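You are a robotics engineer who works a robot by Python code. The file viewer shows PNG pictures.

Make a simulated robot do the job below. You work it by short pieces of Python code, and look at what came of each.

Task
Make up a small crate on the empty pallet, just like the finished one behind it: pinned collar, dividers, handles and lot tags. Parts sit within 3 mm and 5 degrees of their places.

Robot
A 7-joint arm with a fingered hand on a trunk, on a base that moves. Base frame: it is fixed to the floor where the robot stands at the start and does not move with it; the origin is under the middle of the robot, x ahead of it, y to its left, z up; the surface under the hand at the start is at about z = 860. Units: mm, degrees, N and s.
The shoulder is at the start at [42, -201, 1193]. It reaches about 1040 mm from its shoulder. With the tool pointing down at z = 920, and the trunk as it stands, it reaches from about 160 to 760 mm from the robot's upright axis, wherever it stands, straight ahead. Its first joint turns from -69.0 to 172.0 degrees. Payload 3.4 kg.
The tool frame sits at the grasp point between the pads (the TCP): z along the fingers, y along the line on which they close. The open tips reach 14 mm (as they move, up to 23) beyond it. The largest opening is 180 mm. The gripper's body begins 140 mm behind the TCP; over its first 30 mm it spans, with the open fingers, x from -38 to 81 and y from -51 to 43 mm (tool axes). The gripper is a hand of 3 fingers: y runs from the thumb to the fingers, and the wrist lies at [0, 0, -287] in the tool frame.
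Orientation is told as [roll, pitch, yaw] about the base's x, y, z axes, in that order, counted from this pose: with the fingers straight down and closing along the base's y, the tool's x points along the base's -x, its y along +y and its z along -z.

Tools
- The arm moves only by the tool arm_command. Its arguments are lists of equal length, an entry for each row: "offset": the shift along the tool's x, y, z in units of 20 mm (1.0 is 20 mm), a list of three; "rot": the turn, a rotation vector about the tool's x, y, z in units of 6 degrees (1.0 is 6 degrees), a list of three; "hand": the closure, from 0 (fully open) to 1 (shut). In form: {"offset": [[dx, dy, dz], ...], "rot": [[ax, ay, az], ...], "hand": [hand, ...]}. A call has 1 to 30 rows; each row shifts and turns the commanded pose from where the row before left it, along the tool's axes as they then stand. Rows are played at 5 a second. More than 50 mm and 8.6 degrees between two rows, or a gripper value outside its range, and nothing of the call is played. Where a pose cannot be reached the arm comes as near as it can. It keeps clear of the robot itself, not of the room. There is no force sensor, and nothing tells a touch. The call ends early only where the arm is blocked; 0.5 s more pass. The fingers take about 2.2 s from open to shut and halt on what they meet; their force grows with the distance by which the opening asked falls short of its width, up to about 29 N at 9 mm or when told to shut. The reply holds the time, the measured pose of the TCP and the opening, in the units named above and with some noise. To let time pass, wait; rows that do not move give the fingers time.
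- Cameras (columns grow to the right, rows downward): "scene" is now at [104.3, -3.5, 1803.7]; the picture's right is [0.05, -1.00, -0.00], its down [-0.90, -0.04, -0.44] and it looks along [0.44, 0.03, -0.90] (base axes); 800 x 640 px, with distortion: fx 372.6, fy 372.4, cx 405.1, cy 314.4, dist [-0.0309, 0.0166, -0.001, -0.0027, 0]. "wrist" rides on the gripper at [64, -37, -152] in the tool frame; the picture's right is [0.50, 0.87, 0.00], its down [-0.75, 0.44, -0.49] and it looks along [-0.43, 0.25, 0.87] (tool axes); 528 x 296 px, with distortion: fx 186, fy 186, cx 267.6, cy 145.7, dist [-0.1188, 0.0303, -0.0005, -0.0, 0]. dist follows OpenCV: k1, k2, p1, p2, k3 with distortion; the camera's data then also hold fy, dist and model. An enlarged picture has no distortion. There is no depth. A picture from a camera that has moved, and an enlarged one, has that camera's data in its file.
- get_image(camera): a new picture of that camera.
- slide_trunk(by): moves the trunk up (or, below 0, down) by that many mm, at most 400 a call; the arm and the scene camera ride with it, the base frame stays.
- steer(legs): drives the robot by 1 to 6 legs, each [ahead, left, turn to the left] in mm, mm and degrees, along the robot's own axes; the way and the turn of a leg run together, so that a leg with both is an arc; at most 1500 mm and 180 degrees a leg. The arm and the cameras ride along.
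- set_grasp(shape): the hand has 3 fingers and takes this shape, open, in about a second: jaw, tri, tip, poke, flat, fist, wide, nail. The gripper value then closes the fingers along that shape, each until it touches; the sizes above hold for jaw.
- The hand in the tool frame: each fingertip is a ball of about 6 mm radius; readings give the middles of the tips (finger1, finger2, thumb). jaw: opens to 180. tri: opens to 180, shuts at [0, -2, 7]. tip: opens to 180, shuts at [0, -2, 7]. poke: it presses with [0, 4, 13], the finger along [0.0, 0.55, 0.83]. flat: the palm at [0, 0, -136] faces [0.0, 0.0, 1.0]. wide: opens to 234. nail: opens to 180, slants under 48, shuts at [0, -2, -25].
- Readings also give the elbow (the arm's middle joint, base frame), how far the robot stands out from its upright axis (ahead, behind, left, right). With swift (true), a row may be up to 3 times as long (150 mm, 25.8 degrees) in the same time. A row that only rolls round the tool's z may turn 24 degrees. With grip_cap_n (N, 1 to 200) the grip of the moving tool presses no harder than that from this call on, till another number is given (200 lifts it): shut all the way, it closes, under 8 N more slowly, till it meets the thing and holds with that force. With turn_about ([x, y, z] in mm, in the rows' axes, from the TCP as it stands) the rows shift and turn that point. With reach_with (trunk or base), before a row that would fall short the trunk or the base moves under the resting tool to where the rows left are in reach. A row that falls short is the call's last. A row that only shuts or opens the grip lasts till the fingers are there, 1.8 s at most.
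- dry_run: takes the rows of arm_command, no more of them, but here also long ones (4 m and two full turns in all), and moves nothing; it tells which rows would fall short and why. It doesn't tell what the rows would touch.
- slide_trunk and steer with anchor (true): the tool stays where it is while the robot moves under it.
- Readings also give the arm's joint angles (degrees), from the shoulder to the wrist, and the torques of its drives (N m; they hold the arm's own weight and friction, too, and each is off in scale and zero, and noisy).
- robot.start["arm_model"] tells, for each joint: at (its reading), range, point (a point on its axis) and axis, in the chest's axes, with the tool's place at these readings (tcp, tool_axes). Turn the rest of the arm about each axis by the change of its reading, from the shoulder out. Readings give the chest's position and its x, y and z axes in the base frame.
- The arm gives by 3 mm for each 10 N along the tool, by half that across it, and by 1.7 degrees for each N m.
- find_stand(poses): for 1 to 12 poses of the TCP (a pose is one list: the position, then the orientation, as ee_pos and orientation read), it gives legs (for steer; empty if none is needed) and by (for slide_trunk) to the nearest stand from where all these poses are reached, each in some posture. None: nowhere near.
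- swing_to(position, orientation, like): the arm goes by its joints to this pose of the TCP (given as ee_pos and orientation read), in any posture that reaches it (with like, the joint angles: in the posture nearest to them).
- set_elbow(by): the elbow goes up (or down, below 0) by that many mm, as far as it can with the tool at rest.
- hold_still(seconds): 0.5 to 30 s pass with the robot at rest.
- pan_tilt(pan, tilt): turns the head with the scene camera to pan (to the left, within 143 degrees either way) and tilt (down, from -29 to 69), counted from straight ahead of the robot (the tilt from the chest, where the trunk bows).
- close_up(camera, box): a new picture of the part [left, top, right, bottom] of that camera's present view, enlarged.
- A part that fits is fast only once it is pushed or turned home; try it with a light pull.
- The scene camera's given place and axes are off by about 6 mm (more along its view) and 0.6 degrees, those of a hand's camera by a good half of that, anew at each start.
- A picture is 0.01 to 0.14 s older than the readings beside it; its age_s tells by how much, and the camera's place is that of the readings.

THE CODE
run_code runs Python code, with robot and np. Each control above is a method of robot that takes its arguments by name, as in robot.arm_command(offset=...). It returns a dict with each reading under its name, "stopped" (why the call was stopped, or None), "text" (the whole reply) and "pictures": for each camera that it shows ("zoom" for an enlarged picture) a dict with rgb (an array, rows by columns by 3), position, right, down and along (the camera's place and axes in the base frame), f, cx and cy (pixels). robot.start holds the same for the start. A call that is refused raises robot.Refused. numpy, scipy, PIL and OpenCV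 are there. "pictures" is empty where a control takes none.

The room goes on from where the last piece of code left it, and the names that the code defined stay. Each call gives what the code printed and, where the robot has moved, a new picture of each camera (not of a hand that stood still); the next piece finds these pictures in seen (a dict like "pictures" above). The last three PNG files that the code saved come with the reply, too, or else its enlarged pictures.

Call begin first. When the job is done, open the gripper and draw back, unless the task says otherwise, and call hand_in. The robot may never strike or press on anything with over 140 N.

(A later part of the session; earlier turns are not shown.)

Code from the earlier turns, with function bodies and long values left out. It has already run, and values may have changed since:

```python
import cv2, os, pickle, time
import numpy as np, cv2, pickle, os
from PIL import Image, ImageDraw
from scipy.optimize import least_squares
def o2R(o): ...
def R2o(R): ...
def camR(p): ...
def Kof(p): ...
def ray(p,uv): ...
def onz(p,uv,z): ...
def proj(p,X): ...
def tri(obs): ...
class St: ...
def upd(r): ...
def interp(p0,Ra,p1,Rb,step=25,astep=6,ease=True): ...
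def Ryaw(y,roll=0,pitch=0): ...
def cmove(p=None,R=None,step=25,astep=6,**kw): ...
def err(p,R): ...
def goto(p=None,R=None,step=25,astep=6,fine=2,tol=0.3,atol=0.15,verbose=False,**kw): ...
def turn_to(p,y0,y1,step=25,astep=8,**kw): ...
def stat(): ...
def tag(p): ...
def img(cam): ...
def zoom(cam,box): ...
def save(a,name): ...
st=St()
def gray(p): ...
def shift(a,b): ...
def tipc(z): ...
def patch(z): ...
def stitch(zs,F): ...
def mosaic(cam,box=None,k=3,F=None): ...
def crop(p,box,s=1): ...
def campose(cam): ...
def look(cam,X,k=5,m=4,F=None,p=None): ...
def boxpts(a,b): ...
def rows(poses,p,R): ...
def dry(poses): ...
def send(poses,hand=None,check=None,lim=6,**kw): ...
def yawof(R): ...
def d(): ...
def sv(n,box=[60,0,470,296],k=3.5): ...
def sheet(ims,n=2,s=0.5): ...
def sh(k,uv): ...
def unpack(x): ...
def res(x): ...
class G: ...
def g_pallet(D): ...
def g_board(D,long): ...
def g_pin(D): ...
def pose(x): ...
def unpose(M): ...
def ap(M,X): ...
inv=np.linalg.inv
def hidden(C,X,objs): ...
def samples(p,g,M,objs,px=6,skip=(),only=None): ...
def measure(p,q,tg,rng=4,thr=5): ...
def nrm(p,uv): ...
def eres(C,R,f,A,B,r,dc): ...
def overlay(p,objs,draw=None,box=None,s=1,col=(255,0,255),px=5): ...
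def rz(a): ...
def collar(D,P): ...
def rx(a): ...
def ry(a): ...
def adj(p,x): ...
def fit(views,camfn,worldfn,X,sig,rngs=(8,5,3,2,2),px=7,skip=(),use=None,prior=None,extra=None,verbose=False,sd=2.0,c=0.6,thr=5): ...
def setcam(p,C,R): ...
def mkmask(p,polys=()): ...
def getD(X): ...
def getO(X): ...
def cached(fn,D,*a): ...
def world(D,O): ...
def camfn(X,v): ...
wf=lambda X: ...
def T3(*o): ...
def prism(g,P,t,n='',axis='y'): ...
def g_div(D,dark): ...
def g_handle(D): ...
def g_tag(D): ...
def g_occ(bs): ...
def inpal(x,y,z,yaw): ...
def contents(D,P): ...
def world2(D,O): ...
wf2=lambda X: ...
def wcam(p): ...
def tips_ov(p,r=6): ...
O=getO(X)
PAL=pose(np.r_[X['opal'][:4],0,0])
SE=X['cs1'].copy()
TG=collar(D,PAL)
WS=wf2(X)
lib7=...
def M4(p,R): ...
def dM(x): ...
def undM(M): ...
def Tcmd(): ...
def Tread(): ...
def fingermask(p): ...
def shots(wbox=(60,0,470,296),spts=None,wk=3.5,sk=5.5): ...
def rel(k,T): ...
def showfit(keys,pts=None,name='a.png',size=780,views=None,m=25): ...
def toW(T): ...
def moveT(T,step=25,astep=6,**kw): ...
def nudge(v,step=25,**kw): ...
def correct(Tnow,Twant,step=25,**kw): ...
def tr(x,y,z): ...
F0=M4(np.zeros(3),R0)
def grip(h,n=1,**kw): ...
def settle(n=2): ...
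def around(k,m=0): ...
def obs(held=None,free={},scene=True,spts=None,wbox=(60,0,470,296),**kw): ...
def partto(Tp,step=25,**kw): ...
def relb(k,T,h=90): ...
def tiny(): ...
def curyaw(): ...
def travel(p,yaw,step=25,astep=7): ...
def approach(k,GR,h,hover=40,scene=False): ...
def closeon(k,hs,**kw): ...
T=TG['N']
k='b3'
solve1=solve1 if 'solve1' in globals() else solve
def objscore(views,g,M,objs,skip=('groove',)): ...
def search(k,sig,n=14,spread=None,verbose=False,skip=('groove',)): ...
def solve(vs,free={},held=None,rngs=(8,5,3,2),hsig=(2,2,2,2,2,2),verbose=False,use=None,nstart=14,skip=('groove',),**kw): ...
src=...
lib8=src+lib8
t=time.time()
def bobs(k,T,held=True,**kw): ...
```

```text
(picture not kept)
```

```python
correct(WS[k][1],T@tr(0.1,-0.3,-2.2),step=1); settle(); bobs(k,T)
tiny()
```

```text
fit med 0.27 inl 0.87 true-cmd [ 1.06  1.41  0.92  0.   -0.2  -0.34] {'b3': ' w:n339/inl0.98 s:n286/inl0.79'}
  score {'b3': np.float64(0.69)}
  G [-1.88 -6.31 -3.32 -2.68  0.58  1.63]
  top [-0.05 -0.92 -0.8   0.28 -0.18  0.13] bot [ 0.24 -0.47 -0.8   0.28 -0.18  0.13]
at 263 s; pictures: scene, wrist, a.png
```

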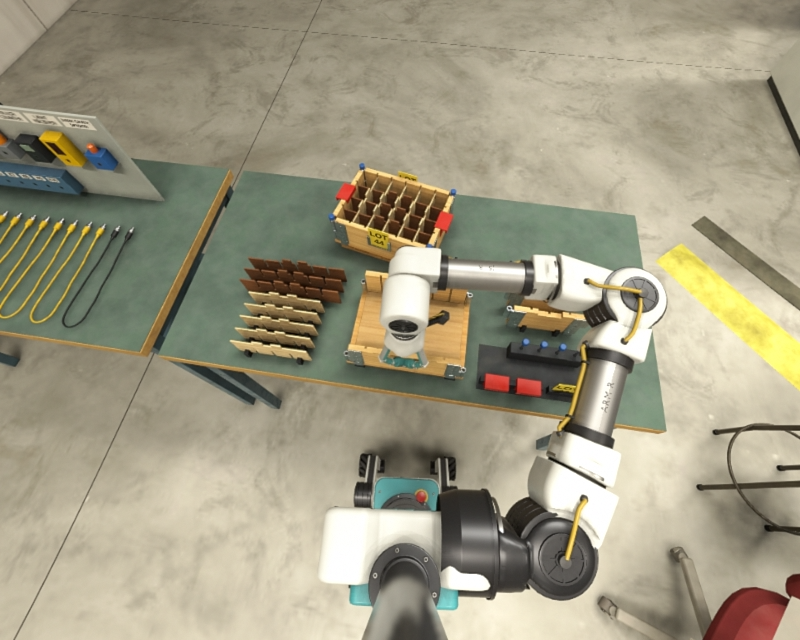

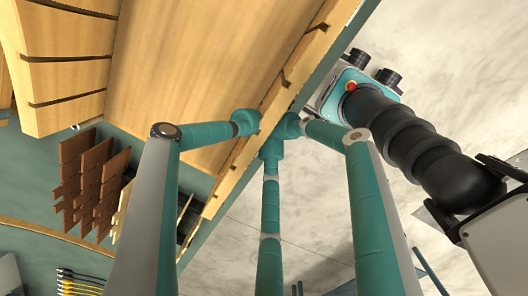

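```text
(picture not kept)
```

```python
def release(hs=(0.95,0.91,0.87,0.82,0.77),up=1.0,lift=40):
    if up: nudge([0,0,up])
    for h in hs: w,f=grip(h,2)
    nudge([0,0,lift],step=8); settle()
release(); bobs(k,T,held=False)
nudge([0,0,25]); travel([570,-350,1050],83.74)
GRs=tr(0,5.6,-13)@F0
Tg=approach('b2',GRs,0.78,hover=45)
correct(st.T,Tg,step=10); settle(); stat()
closeon('b2',[0.84,0.88,0.92,1.0])
st.G=pose([0,-6,-14,0,-1.5,0])@F0
nudge([0,0,40],step=5); settle()
obs('b2'); showfit(['b2'],size=600);
```

```text
fit med 0.24 inl 0.86 true-cmd [ 0.94  2.13 -3.34 -0.01 -0.14 -0.38] {'b3': ' w:n113/inl0.87 s:n145/inl0.73'}
  score {'b3': np.float64(0.22)}
  top [-0.29  0.7  -3.03  1.06 -2.94  0.94] bot [ 4.31  2.4  -2.89  1.06 -2.94  0.94]
fit med 0.30 inl 0.86 true-cmd [-0.01  1.42 -3.24 -0.01 -0.17 -0.29] {'b2': ' w:n418/inl0.94'}
  score {'b2': np.float64(0.85)}
  part moved [ 0.03 -0.09  0.04  0.1   0.05  0.03]
pos [ 577.  -356.6  952.5] ori [0.3, 0.0, 84.0] meas-cmd [-2.42  0.9  -2.96] w 38.3 J [97.2, 59.4, -89.8, 81.7, -88.8, 93.9, 28.4] T [25.53, -0.34, 14.28, -0.77, 0.88, -0.06, -0.02]
closed 14.4 [[1.8, 5.3, 4.1], [-3.8, 5.0, 4.2], [-0.3, -11.8, 5.2]]
fit med 0.41 inl 0.80 true-cmd [-0.49  0.86 -2.26  0.06  0.16 -0.05] {'b2': ' w:n459/inl0.89 s:n288/inl0.78'}
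  score {'b2': np.float64(0.68)}
  G [ -0.03  -6.49 -13.41  -1.95   0.12   0.19]
at 294 s; pictures: scene, wrist, a.png
```

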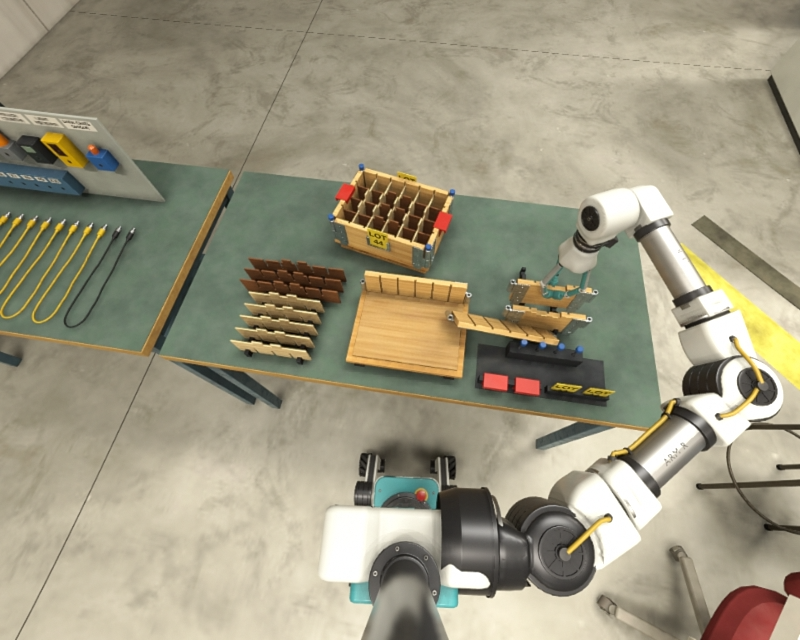

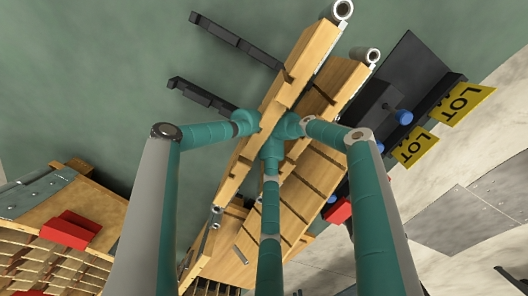

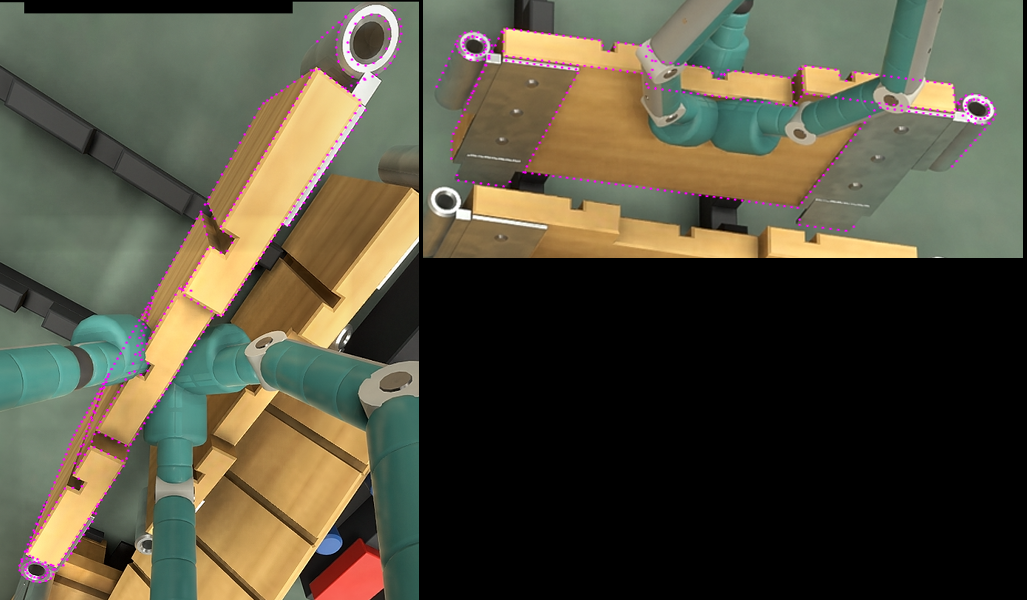

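```python
import json,glob
fs=sorted(glob.glob('pics/*.png'),key=lambda f:int(os.path.basename(f).split('_')[0]))
sc=[f for f in fs if 'scene' in f]; print(sc[-6:])
ims=[np.array(Image.open(f).convert('RGB')) for f in sc[-3:]]
z=look('scene',boxpts([380,-430,870],[560,-50,1000]),k=5.5,p=adj(img('scene'),SE))
save(z,'b.png')
n=int(os.path.basename(sc[-3]).split('_')[0]); print([f for f in fs if n-14<=int(os.path.basename(f).split('_')[0])<=n+8])
save(sheet([cv2.resize(i[230:420,320:560],None,fx=2.2,fy=2.2,interpolation=cv2.INTER_CUBIC) for i in ims],3,1),'a.png')
for l in st.log[-22:]: print(l[0],l[1],l[2]-l[1],l[3])
```

```text
['pics/729_scene.png', 'pics/744_scene.png', 'pics/749_scene.png', 'pics/771_scene.png', 'pics/823_scene.png', 'pics/825_scene.png']
['pics/759_zoom.png', 'pics/760_zoom.png', 'pics/761_zoom.png', 'pics/762_zoom.png', 'pics/763_zoom.png', 'pics/764_zoom.png', 'pics/765_zoom.png', 'pics/766_zoom.png', 'pics/767_zoom.png', 'pics/768_zoom.png', 'pics/769_zoom.png', 'pics/770_zoom.png', 'pics/771_scene.png', 'pics/772_zoom.png', 'pics/773_zoom.png', 'pics/774_zoom.png', 'pics/775_zoom.png']
268.1 [385.06  13.7  991.36] [ 0.44  0.5  -0.36] [25.52, -0.12, 12.53, -1.63, 0.78, -0.37, -0.02]
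268.8 [385.06  13.7  991.36] [ 0.44  0.9  -1.66] [24.68, 0.63, 13.04, -1.95, 0.79, -0.14, -0.07]
270.7 [ 385.06   13.7  1031.36] [ 0.84  2.9  -3.66] [26.86, -0.19, 15.1, -2.78, 1.1, -0.1, -0.1]
271.2 [ 385.06   13.7  1031.36] [ 0.64  2.8  -3.56] [26.88, 0.96, 14.77, -3.14, 0.97, -0.04, -0.07]
273.2 [ 385.06   13.7  1056.36] [-0.06  2.2  -2.06] [26.8, 0.23, 14.3, -2.86, 0.95, -0.03, -0.06]
274.1 [ 385.06   13.7  1056.36] [ 0.24  1.7  -2.06] [27.66, 0.28, 14.5, -2.49, 0.99, -0.14, 0.0]
278.8 [ 570. -350. 1050.] [-0.6  0.8 -2. ] [25.46, -2.13, 13.58, -0.7, 0.76, -0.18, 0.0]
279.4 [ 570. -350. 1050.] [-0.6  0.8 -1.9] [25.21, -2.51, 13.99, -0.87, 0.87, -0.13, -0.07]
281.1 [ 579.32 -356.09  997.17] [-0.62  0.99 -2.77] [24.79, -1.04, 14.11, -0.42, 0.76, -0.2, -0.06]
281.6 [ 579.32 -356.09  997.17] [-0.72  0.79 -3.07] [25.22, -1.22, 14.09, -0.62, 0.86, -0.09, 0.0]
283.6 [ 579.42 -357.5   955.46] [-2.32  0.9  -3.06] [24.98, -0.25, 14.09, -0.65, 0.81, -0.15, 0.01]
284.1 [ 579.42 -357.5   955.46] [-2.42  0.9  -2.96] [25.53, -0.34, 14.28, -0.77, 0.88, -0.06, -0.02]
285.1 [ 579.42 -357.5   955.46] [-2.42  0.9  -2.86] [25.12, -0.67, 14.26, -0.68, 0.89, -0.11, -0.01]
285.7 [ 579.42 -357.5   955.46] [-2.42  0.9  -2.96] [25.32, -0.9, 14.02, -0.67, 0.84, -0.11, -0.01]
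286.9 [ 579.42 -357.5   955.46] [-2.42  0.8  -2.76] [25.5, -0.92, 14.15, -0.68, 0.9, -0.04, -0.02]
287.9 [ 579.42 -357.5   955.46] [-2.52  0.9  -2.86] [25.29, -0.85, 14.11, -0.69, 0.91, -0.22, -0.04]
288.9 [ 579.42 -357.5   955.46] [-2.42  0.8  -2.96] [25.56, -1.23, 13.95, -0.99, 0.9, -0.11, -0.07]
289.4 [ 579.42 -357.5   955.46] [-2.52  0.9  -2.86] [25.76, -1.3, 14.17, -0.61, 0.87, -0.22, -0.06]
290.2 [ 579.42 -357.5   955.46] [-0.62  1.2  -3.46] [25.56, -0.23, 14.54, 0.07, 1.27, 0.35, 0.01]
290.7 [ 579.42 -357.5   955.46] [-0.62  1.2  -3.46] [25.92, -0.23, 14.4, -0.13, 1.32, 0.42, 0.01]
293.3 [ 579.42 -357.5   995.46] [-0.82  0.3  -1.56] [27.72, -1.79, 15.68, -0.79, 1.01, -0.03, 0.01]
293.8 [ 579.42 -357.5   995.46] [-0.72  0.2  -1.56] [26.84, -1.88, 15.33, -0.75, 0.98, -0.15, -0.06]
at 294 s; pictures: b.png, a.png
```

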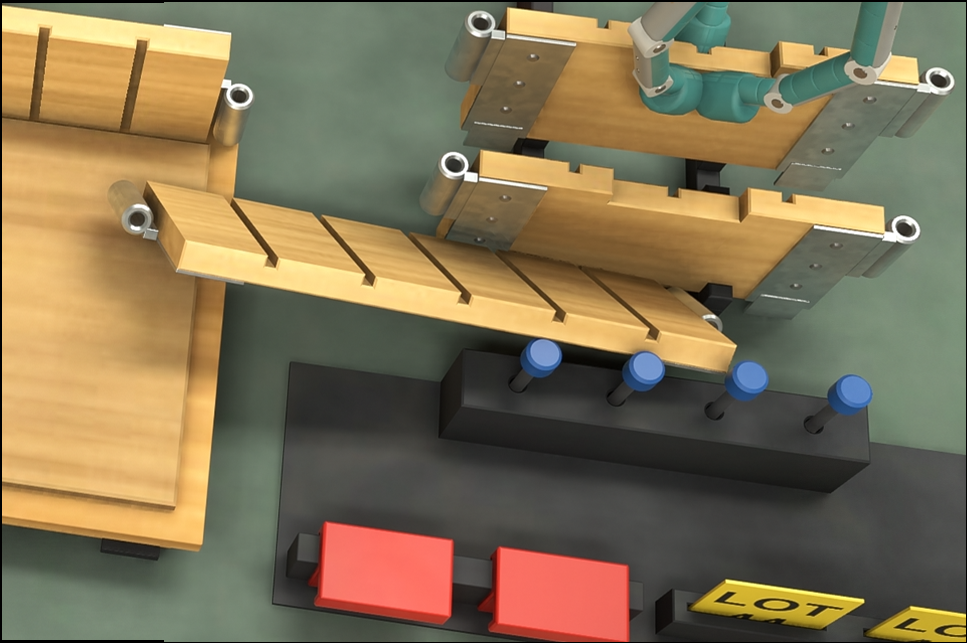

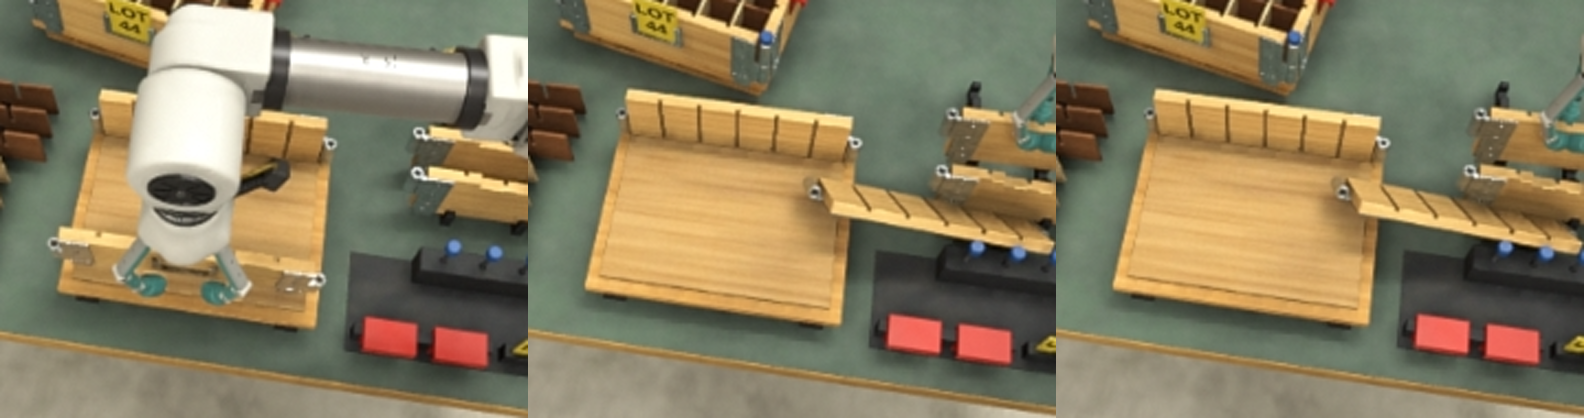

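```python
def loadpic(f):
    j=json.load(open(f.replace('.png','.json'))); p={k:(np.array(v) if isinstance(v,list) else v) for k,v in j.items()}; p['rgb']=np.array(Image.open(f).convert('RGB')); return p
zs=[loadpic('pics/%d_zoom.png'%i) for i in range(759,771)]; print(zs[0].keys())
m=stitch(zs,zs[5]['f']); save(crop(m,[500,50,1150,750],1.4),'a.png')
print([ (l[0]) for l in st.log[-28:-20]])
```

```text
dict_keys(['position', 'right', 'down', 'along', 'f', 'cx', 'cy', 'age_s', 'rgb'])
[262.9, 263.3, 263.7, 264.7, 265.5, 266.9, 268.1, 268.8]
at 294 s; pictures: a.png
```

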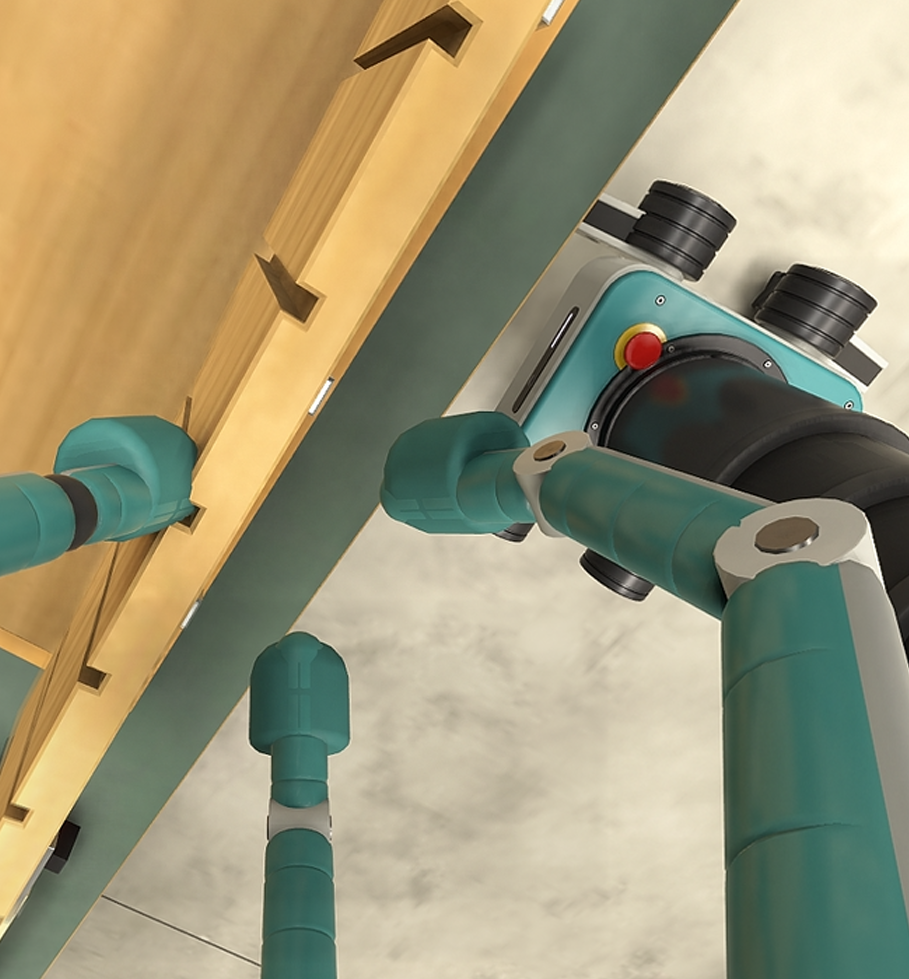

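```python
WSb3=WS.pop('b3')
Tr=pose(O['b2']); k='b2'
correct(WS[k][1],Tr@tr(0,0,24),step=5); settle(); obs(k); print('top',rel(k,Tr),'bot',relb(k,Tr))
tiny()
```

```text
fit med 0.40 inl 0.80 true-cmd [ 0.48  2.27 -1.36  0.07 -0.15 -0.03] {'b2': ' w:n465/inl0.92 s:n275/inl0.84'}
  score {'b2': np.float64(0.71)}
  G [ -0.02  -6.54 -13.4   -2.14   0.09   0.19]
top [ 1.48 -0.69 24.94 -0.11 -0.07  0.02] bot [ 1.59 -0.87 24.94 -0.11 -0.07  0.02]
at 297 s; pictures: scene, wrist, a.png
```

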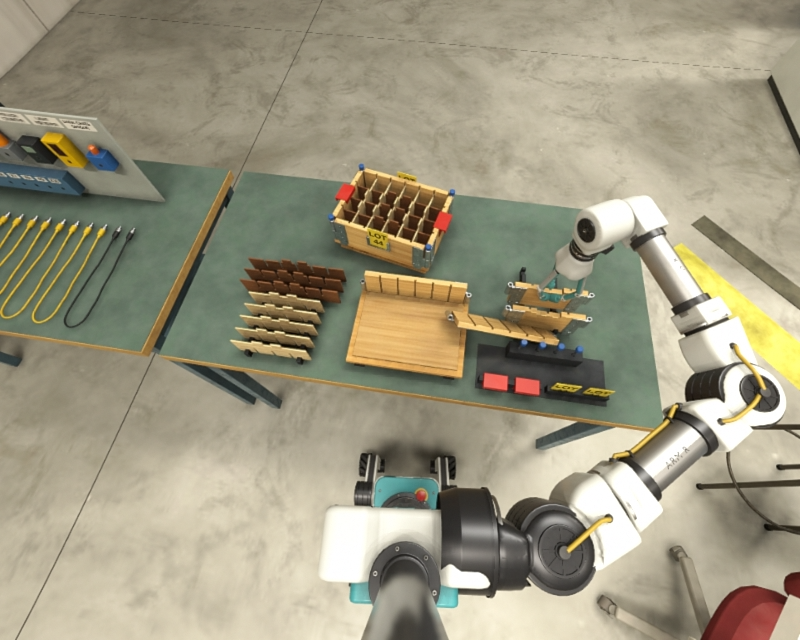

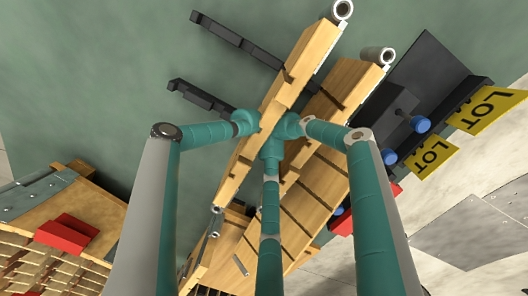

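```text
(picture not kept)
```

```python
vs=shots((60,0,470,296),boxpts([330,-520,870],[700,150,1000])); st.raw=vs
fr={'b1':[1.5]*6,'b4':[1]*6}; fr.update({'pin%d'%i:[1,1,1,2,2,0] for i in range(1,5)})
solve(vs,fr,'b2')
for j in fr: print(j,st.Y['o'+j],undM(inv(pose(O[j]))@WS[j][1]) if j!='b4' else rel(j,TG['F']))
print('top',rel(k,Tr),'bot',relb(k,Tr)); showfit(['b1','b2','pin1','pin2','pin3','pin4']);
```

```text
fit med 0.20 inl 0.88 true-cmd [ 0.21  2.25 -1.36  0.06 -0.18 -0.07] {'b1': ' w:n323/inl0.84 s:n308/inl0.85', 'b4': ' w:n266/inl0.86 s:n292/inl0.87', 'pin1': ' w:n25/inl0.88 s:n25/inl0.68', 'pin2': ' w:n1/inl1.00 s:n35/inl0.97', 'pin3': ' w:n39/inl0.85 s:n33/inl0.88', 'pin4': ' w:n49/inl0.96 s:n34/inl0.94', 'b2': ' w:n464/inl0.92 s:n281/inl0.81'}
  score {'b1': np.float64(0.69), 'b4': np.float64(0.73), 'pin1': np.float64(0.33), 'pin2': np.float64(0.66), 'pin3': np.float64(0.7), 'pin4': np.float64(0.8), 'b2': np.float64(0.72)}
b1 [ 0.03  0.   -0.17  0.22 -0.04 -0.73] [ 0.03  0.   -0.17  0.22 -0.04 -0.73]
b4 [ 0.02  0.08 -0.06 -0.1   0.05  0.  ] [-0.16  0.28 -0.36 -0.04  0.08  0.02]
pin1 [-1.3  -0.27  1.16  0.83  0.05 -0.  ] [-1.3  -0.27  1.16  0.83  0.05 -0.  ]
pin2 [-2.05  0.06 -0.87  0.55 -0.98 -0.  ] [-2.05  0.06 -0.87  0.55 -0.98 -0.  ]
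pin3 [-0.05 -0.07 -0.07  0.29  0.23  0.  ] [-0.05 -0.07 -0.07  0.29  0.23  0.  ]
pin4 [-0.02 -0.06 -0.05  0.02  0.04  0.  ] [-0.02 -0.06 -0.05  0.02  0.04  0.  ]
top [ 1.41 -0.43 25.02 -0.14 -0.09 -0.03] bot [ 1.54 -0.65 25.02 -0.14 -0.09 -0.03]
at 297 s; pictures: a.png
```

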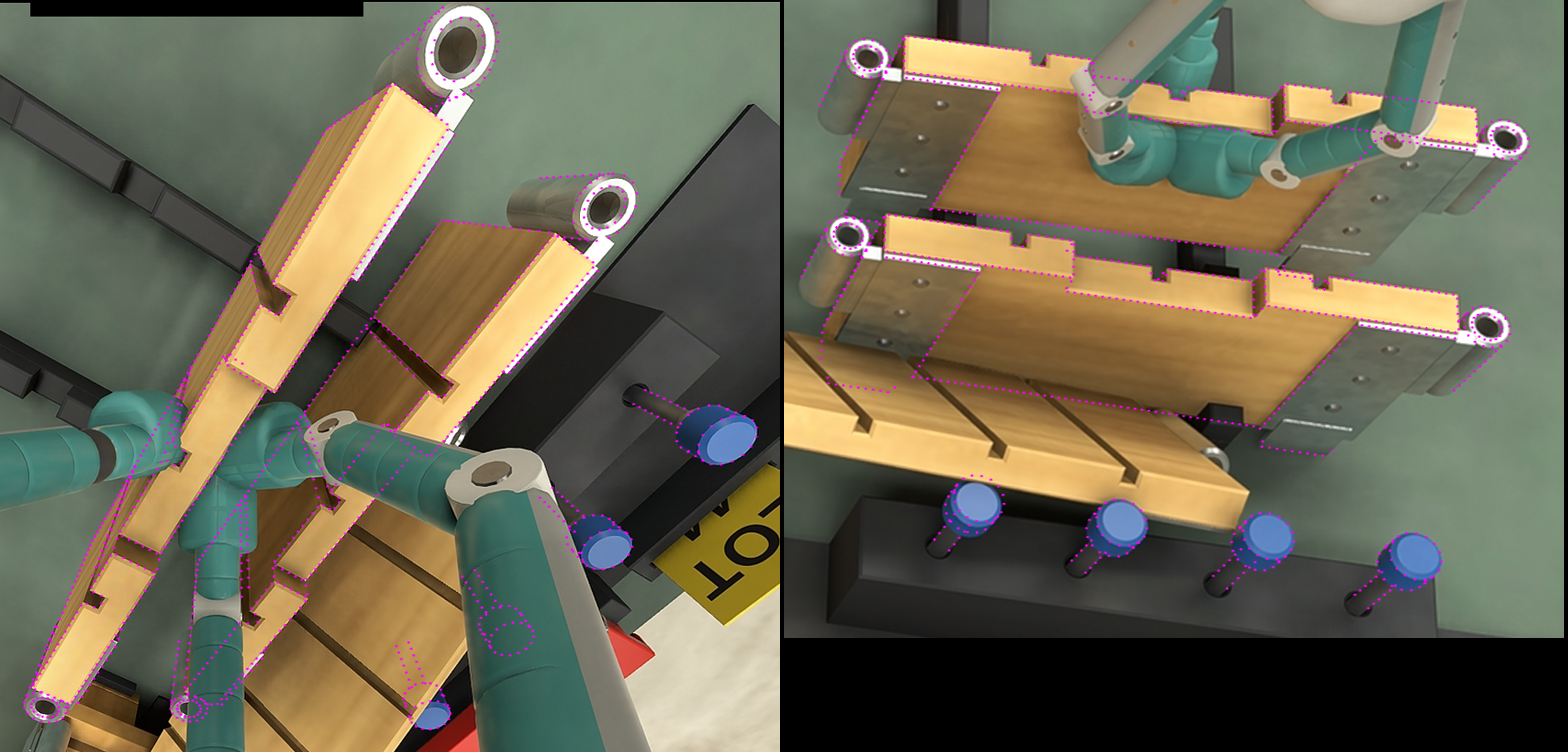

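```python
correct(WS[k][1],Tr@tr(0,0,16),step=3); settle(); obs(k,scene=False); print('top',rel(k,Tr),'bot',relb(k,Tr))
correct(WS[k][1],Tr@tr(0,0,6),step=2); settle(); obs(k,scene=False); print('top',rel(k,Tr),'bot',relb(k,Tr)); stat()
tiny()
```

```text
fit med 0.21 inl 0.89 true-cmd [ 0.1   1.84 -1.56  0.16 -0.32 -0.11] {'b2': ' w:n464/inl0.92'}
  score {'b2': np.float64(0.81)}
  G [  0.    -6.58 -13.46  -2.22   0.07   0.2 ]
top [-0.45  0.06 15.82 -0.05 -0.11 -0.04] bot [-0.27 -0.02 15.82 -0.05 -0.11 -0.04]
fit med 0.21 inl 0.88 true-cmd [-0.03  1.21 -1.55  0.28 -0.38 -0.15] {'b2': ' w:n467/inl0.92'}
  score {'b2': np.float64(0.81)}
  G [ -0.    -6.59 -13.47  -2.28   0.08   0.2 ]
top [-0.67  0.06  6.01  0.   -0.11 -0.05] bot [-0.5   0.06  6.01  0.   -0.11 -0.05]
pos [ 578.  -356.6  956.8] ori [-2.2, -0.1, 83.8] meas-cmd [-0.77  1.28 -2.22] w 14.3 J [98.3, 61.1, -90.3, 84.6, -89.4, 92.0, 29.6] T [25.48, -1.3, 15.66, -0.46, 0.9, -0.25, 0.0]
at 301 s; pictures: scene, wrist, a.png
```

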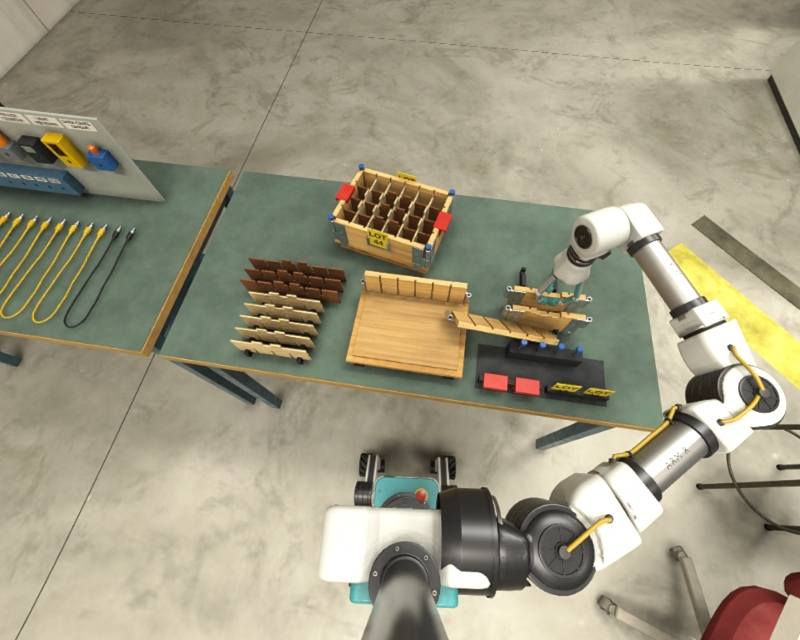

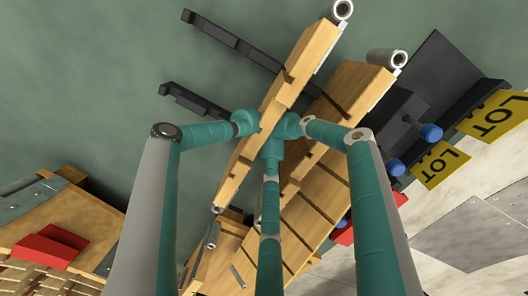

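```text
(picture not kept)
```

```python
nudge([0,0,-7.5],step=2); settle(); obs(k,scene=False); print('top',rel(k,Tr),'bot',relb(k,Tr))
for h in [0.95,0.91,0.87]:
    w,f=grip(h,2); print(h,w,f.tolist())
obs(None,{k:[2,3,1,3,1,1]},scene=False); print('top',rel(k,Tr),'bot',relb(k,Tr)); showfit([k],size=600);
```

```text
fit med 0.19 inl 0.89 true-cmd [ 0.19  1.54 -0.12 -0.05 -0.07 -0.12] {'b2': ' w:n466/inl0.91'}
  score {'b2': np.float64(0.8)}
  G [  0.14  -6.46 -13.53  -2.12  -0.23   0.22]
top [-0.36 -0.06 -0.03  0.13 -0.06 -0.03] bot [-0.27  0.14 -0.03  0.13 -0.06 -0.03]
0.95 14.7 [[1.8, 5.3, 4.1], [-4.5, 4.8, 3.2], [-0.3, -11.8, 5.2]]
0.91 17.6 [[4.9, 5.8, 3.4], [-4.7, 6.0, 5.2], [-0.2, -13.1, 5.7]]
0.87 23.1 [[6.2, 6.7, 4.7], [-7.1, 7.1, 5.4], [0.1, -15.6, 6.3]]
fit med 0.20 inl 0.89 true-cmd [-0.03  1.35 -1.78 -0.08  0.01 -0.12] {'b2': ' w:n486/inl0.92'}
  score {'b2': np.float64(0.79)}
top [-0.36 -2.76  0.16  1.87 -0.02 -0.03] bot [-0.33  0.17  0.2   1.87 -0.02 -0.03]
at 308 s; pictures: scene, wrist, a.png
```

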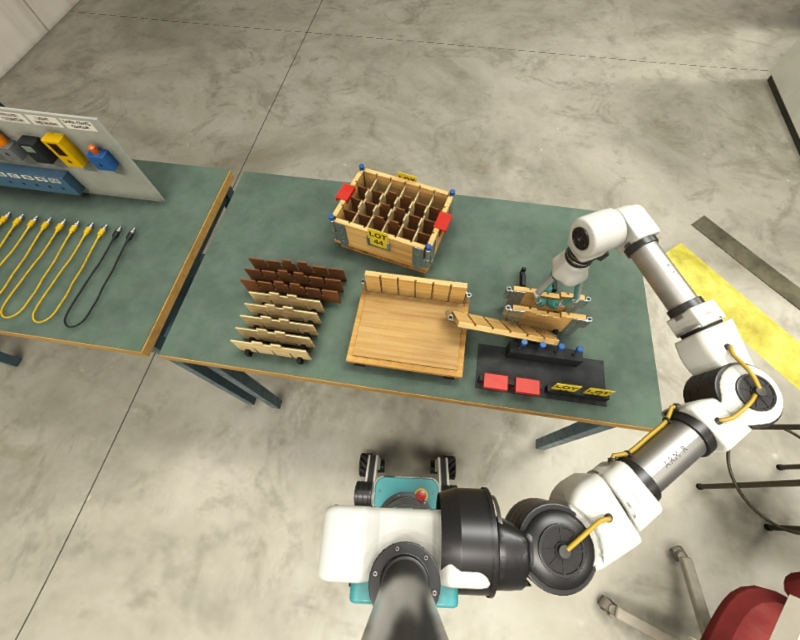

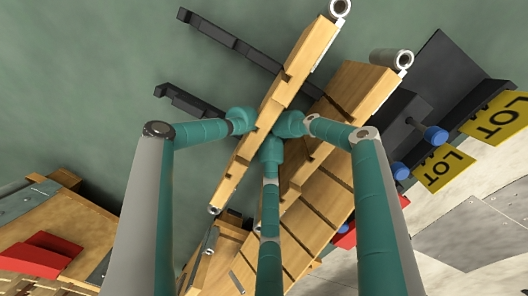

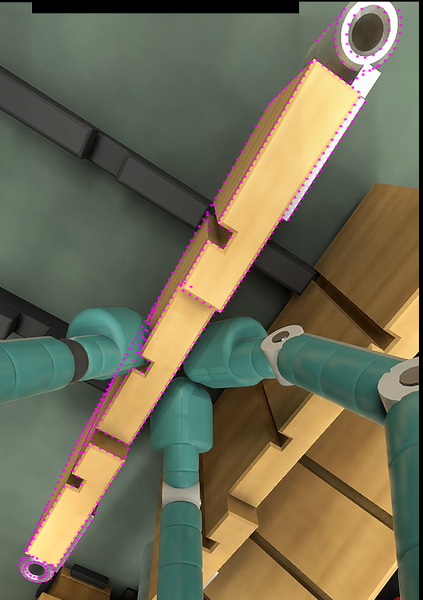

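```python
for h in [0.84,0.81]:
    w,f=grip(h,3); print(h,w,f.tolist(),st.r['joint torques'])
    obs(None,{k:[2,4,1,4,1,1]},scene=False); print('top',rel(k,Tr),'bot',relb(k,Tr))
showfit([k],size=600);
```

```text
0.84 28.4 [[16.5, 11.0, 6.8], [-16.5, 9.9, 7.0], [0.1, -20.9, 7.9]] [24.89, -1.58, 14.1, -0.41, 0.81, -0.12, -0.02]
fit med 0.20 inl 0.89 true-cmd [ 0.12  1.16 -1.88 -0.07  0.02 -0.14] {'b2': ' w:n512/inl0.91'}
  score {'b2': np.float64(0.8)}
top [-0.45 -1.4   0.08  1.04 -0.06  0.02] bot [-0.35  0.24  0.1   1.04 -0.06  0.02]
0.81 33.8 [[19.7, 12.1, 7.0], [-19.8, 10.9, 6.9], [0.1, -23.4, 7.7]] [24.81, -0.93, 14.13, -0.6, 0.85, -0.1, 0.01]
fit med 0.20 inl 0.90 true-cmd [ 0.13  1.26 -1.86 -0.07  0.02 -0.13] {'b2': ' w:n510/inl0.92'}
  score {'b2': np.float64(0.8)}
top [-0.46  0.09 -0.03  0.08 -0.07  0.02] bot [-0.35  0.23 -0.03  0.08 -0.07  0.02]
at 310 s; pictures: scene, wrist, a.png
```

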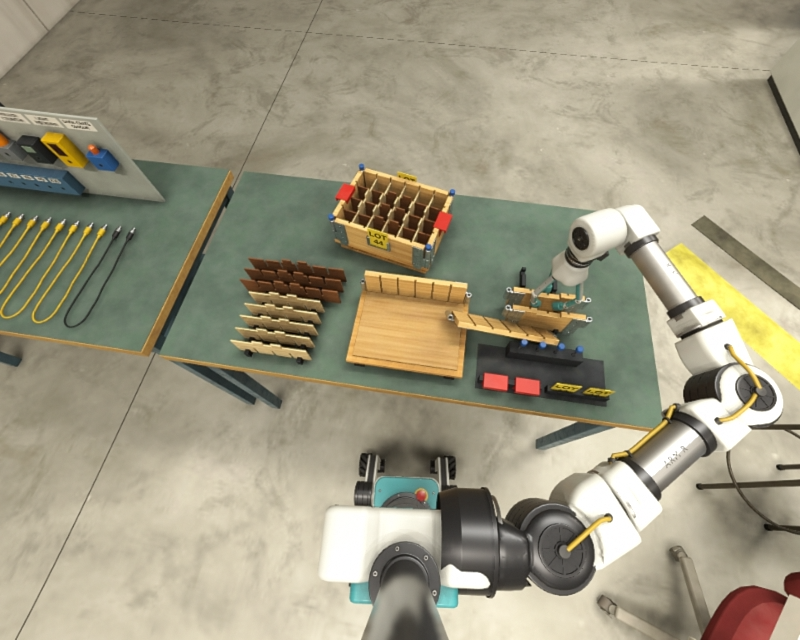

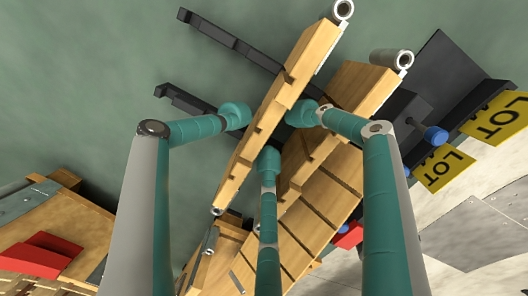

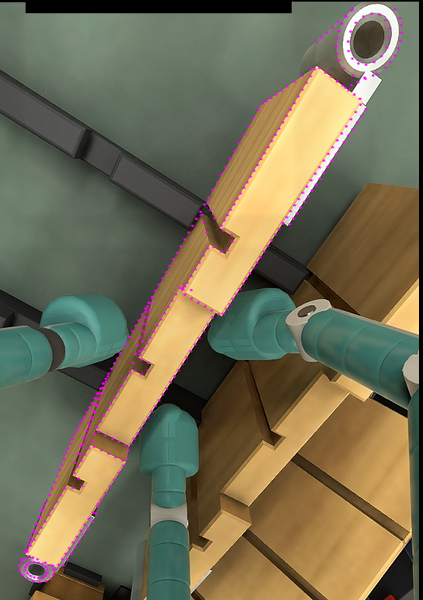

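```python
grip(0.78); nudge([0,0,25],step=6); settle()
obs(None,{k:[2,2,1,2,1,1]},scene=False); print('top',rel(k,Tr)); assert st.sc[k]>0.6
nudge([0,0,70],step=15); travel([505,-235,1060],83.74); settle()
zc=adj(z,SE)
P=np.array([(133,-7,0),(133,7,0),(-133,-7,0),(133,-7,-90),(144,1,-46.4),(-144,1,-46.4),(0,-7,0)],float); U=np.array([(184,241),(177,270),(737,346),(148,182),(136,217),(708,323),(468,294)],float)
s_=least_squares(lambda x:(proj(zc,ap(pose(x),P))-U).ravel(),[470,-240,960,84,-20,-10]); print(s_.x,s_.fun.round(1))
WS['b3']=(WSb3[0],pose(s_.x))
obs(None,{'b3':[3,3,4,3,2,2]},nstart=20,verbose=True); print(unpose(WS['b3'][1]),unpose(inv(PAL)@WS['b3'][1])); showfit(['b3']);
```

```text
fit med 0.22 inl 0.89 true-cmd [-0.37  1.02 -1.96 -0.09  0.01 -0.12] {'b2': ' w:n460/inl0.92'}
  score {'b2': np.float64(0.84)}
top [-0.44  0.09  0.02  0.09 -0.    0.02]
[ 464.22 -242.82  970.58   75.47  -42.14  -15.95] [ 0.8  0.3 -0.2  0.4  0.4 -2.3 -1.1 -3.   1.4  2.5  0.4  2.8 -1.7 -0.6]
    0.733 [ 0.39 -0.42  0.67  1.08 -0.13 -0.34]
    0.733 [ 0.4  -0.42  0.68  1.09 -0.14 -0.34]
    0.733 [ 0.4  -0.42  0.67  1.08 -0.14 -0.34]
    0.732 [ 0.4  -0.42  0.66  1.09 -0.13 -0.34]
    0.225 [ 2.32 -2.44 -1.83 -0.56  0.89 -2.62]
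    0.19 [ 2.14 -1.19 -1.67 -0.18  1.99 -1.46]
fit med 0.25 inl 0.91 true-cmd [ 1.09  0.06 -1.76 -0.05 -0.23 -0.28] {'b3': ' w:n342/inl0.92 s:n345/inl0.91'}
  score {'b3': np.float64(0.73)}
[ 464.09 -242.58  971.46   75.45  -40.96  -16.1 ] [  -2.57 -249.73   65.77   81.71  -40.96  -16.1 ]
at 318 s; pictures: scene, wrist, a.png
```

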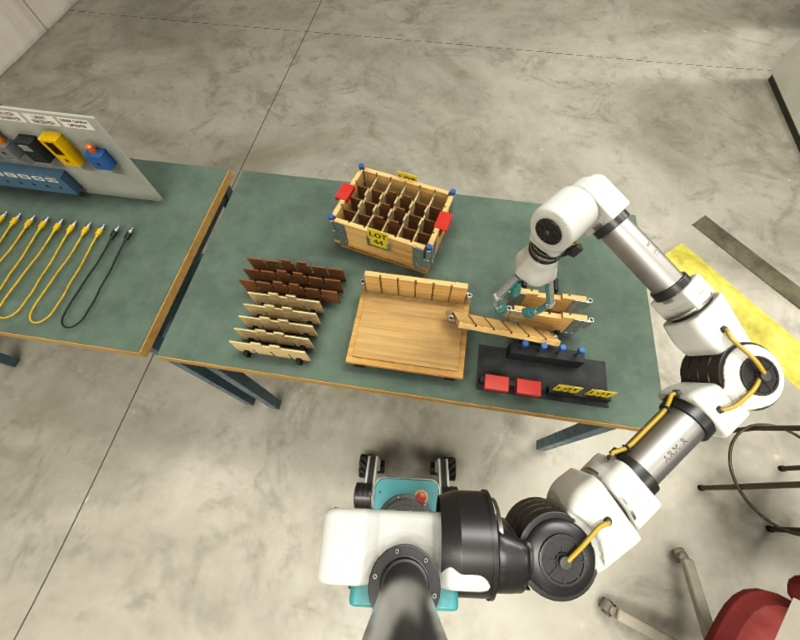

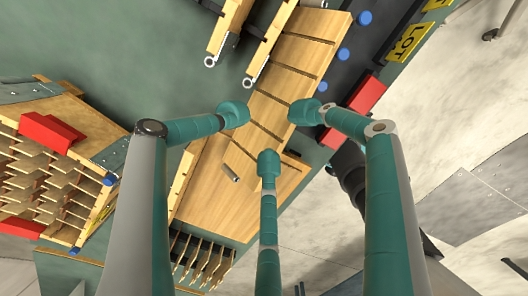

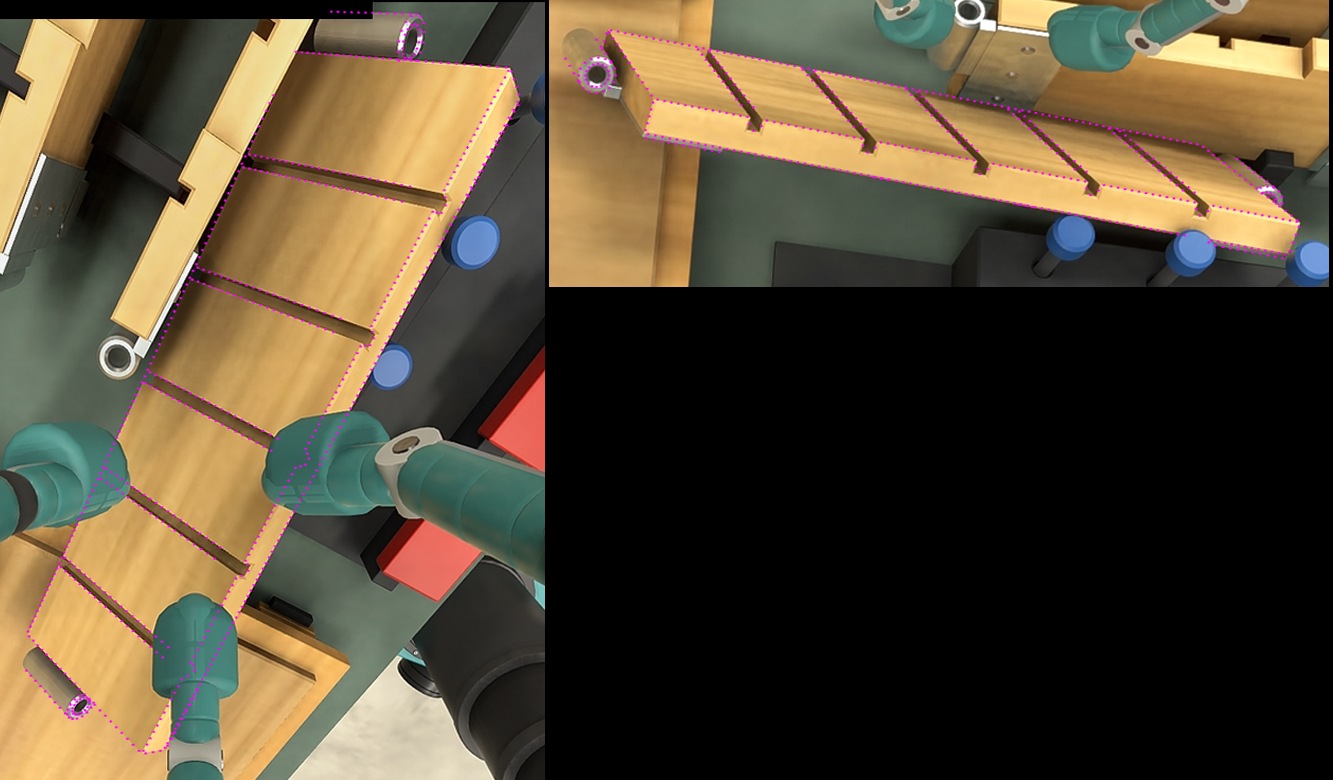

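```python
k='b2'
nudge([60,-100,0]); 
Tg=approach(k,tr(12,5.0,-13)@F0,0.78,hover=45)
correct(st.T,Tg,step=10); settle()
grip(0.83); grip(0.83,2)
for cap in [6,10,15,22]:
    w,f=grip(1.0,1,grip_cap_n=cap); w,f=grip(1.0,5); print(cap,w,f.tolist(),st.r['joint torques'][3:])
    if cap in(10,22): obs(None,{k:[2,2,1,2,1,1]},scene=False); print('   top',rel(k,Tr),'G',undM(inv(st.T)@WS[k][1]@F0))
showfit([k],size=600);
```

```text
fit med 0.27 inl 0.88 true-cmd [-0.71  2.38 -2.14  0.05 -0.09 -0.3 ] {'b2': ' w:n425/inl0.93'}
  score {'b2': np.float64(0.85)}
  part moved [-0.    0.   -0.05  0.01  0.01  0.  ]
6 16.0 [[1.6, 4.5, 6.2], [-8.6, 4.5, 5.4], [-0.3, -17.9, 7.1]] [-0.48, 0.96, -0.18, -0.04]
10 14.9 [[2.4, 4.1, 6.3], [-6.7, 3.7, 4.9], [0.0, -17.9, 7.6]] [-0.65, 0.86, -0.19, -0.02]
fit med 0.28 inl 0.83 true-cmd [-0.13  1.04 -2.27  0.16 -0.09 -0.06] {'b2': ' w:n354/inl0.79'}
  score {'b2': np.float64(0.52)}
   top [ 0.   -1.81  0.22  1.29  0.01 -0.51] G [ 10.29  -6.11 -13.41  -1.18   0.11   0.77]
15 15.1 [[2.4, 4.1, 6.3], [-6.7, 3.7, 4.9], [0.2, -16.1, 6.9]] [-0.73, 0.95, -0.23, 0.0]
22 15.2 [[2.4, 4.1, 6.3], [-4.7, 4.6, 4.7], [-0.5, -17.0, 6.7]] [-0.43, 1.01, -0.42, -0.01]
fit med 0.23 inl 0.86 true-cmd [-0.26  0.64 -1.76  0.14  0.01 -0.06] {'b2': ' w:n458/inl0.92'}
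  score {'b2': np.float64(0.83)}
   top [-0.82 -2.47  0.73  1.4  -0.96 -0.14] G [ 10.71  -6.85 -13.41  -1.19  -0.89   0.4 ]
at 336 s; pictures: scene, wrist, a.png
```

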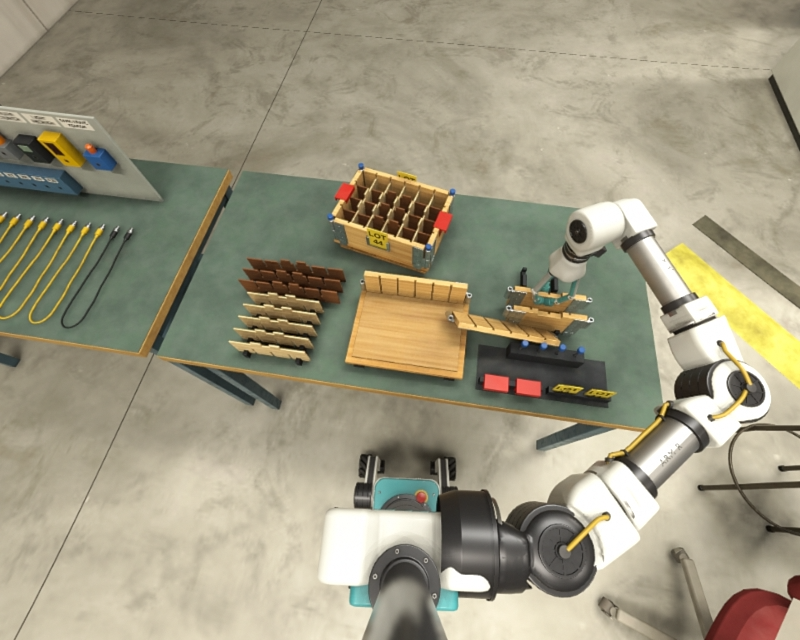

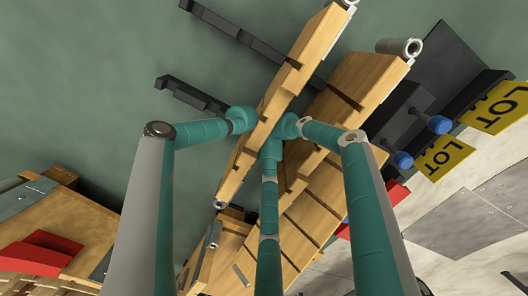

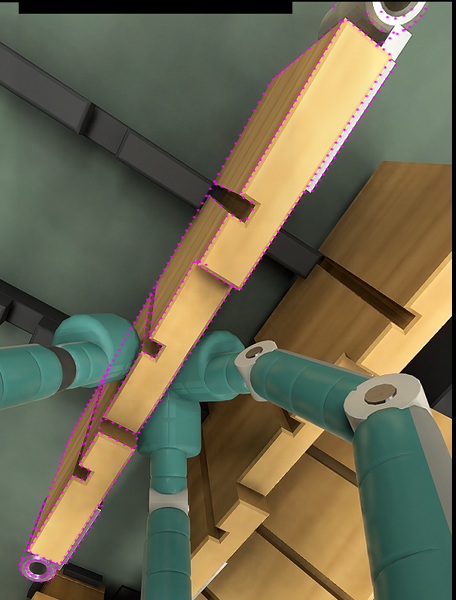

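```python
st.G=inv(st.T)@WS[k][1]
grip(1.0,1,grip_cap_n=200)
nudge([-2,0.2,0]); nudge([0,0,22],step=4); settle(); obs(k,scene=False); print(st.r['t'],'top',rel(k,Tr),st.r['fingertips'])
upd(robot.hold_still(seconds=10)); obs(k,scene=False); print(st.r['t'],'top',rel(k,Tr),st.r['fingertips'])
tiny()
```

```text
fit med 0.35 inl 0.81 true-cmd [ 1.28  1.78 -1.25  0.19 -0.09 -0.08] {'b2': ' w:n338/inl0.62'}
  score {'b2': np.float64(0.32)}
  G [ 11.95  -5.79 -16.    -0.55  -0.65   1.42]
339.1 top [-0.81 -0.82 25.83  0.67 -0.78 -1.18] [[0.5, 5.4, 6.2], [-5.2, 5.7, 4.6], [-0.4, -15.3, 6.6]]
fit med 0.26 inl 0.86 true-cmd [ 1.22  1.75 -1.36  0.18 -0.08 -0.08] {'b2': ' w:n472/inl0.88'}
  score {'b2': np.float64(0.8)}
  G [ 11.35  -4.02 -13.26   1.48  -3.65   3.03]
349.1 top [-0.24  1.01 22.99 -1.35 -3.78 -2.79] [[0.5, 5.4, 6.2], [-5.2, 5.7, 4.6], [-0.4, -15.3, 6.6]]
at 349 s; pictures: scene, wrist, a.png
```

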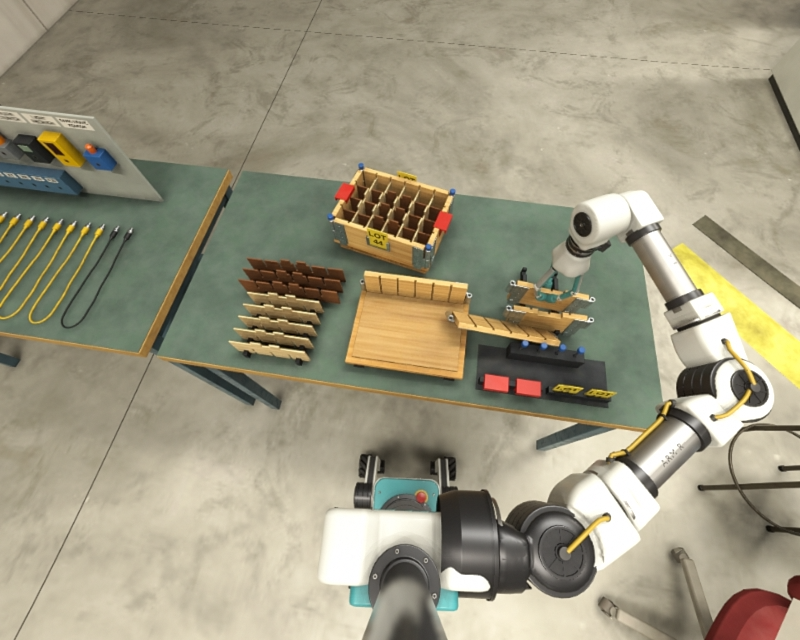

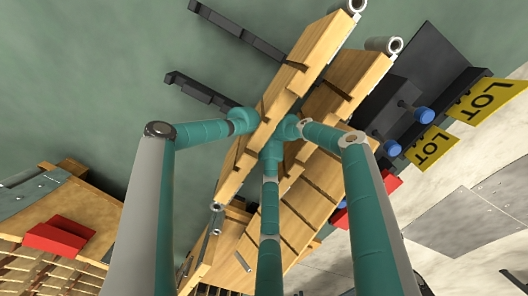

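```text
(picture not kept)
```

```python
for i in range(2):
    upd(robot.hold_still(seconds=6)); obs(k,scene=False); print(st.r['t'],'top',rel(k,Tr),st.r['fingertips'])
tiny()
```

```text
fit med 0.26 inl 0.85 true-cmd [ 1.22  1.76 -1.36  0.18 -0.08 -0.08] {'b2': ' w:n469/inl0.88'}
  score {'b2': np.float64(0.8)}
  G [ 11.35  -4.01 -13.26   1.48  -3.66   3.04]
355.1 top [-0.24  1.01 22.99 -1.35 -3.79 -2.8 ] [[0.5, 5.4, 6.2], [-5.2, 5.7, 4.6], [-0.4, -15.3, 6.6]]
fit med 0.27 inl 0.85 true-cmd [ 1.22  1.76 -1.35  0.19 -0.08 -0.08] {'b2': ' w:n470/inl0.88'}
  score {'b2': np.float64(0.8)}
  G [ 11.36  -4.01 -13.26   1.48  -3.68   3.05]
361.1 top [-0.25  1.01 22.99 -1.35 -3.81 -2.81] [[0.5, 5.4, 6.2], [-5.2, 5.7, 4.6], [-0.4, -15.3, 6.6]]
at 361 s; pictures: scene, wrist, a.png
```

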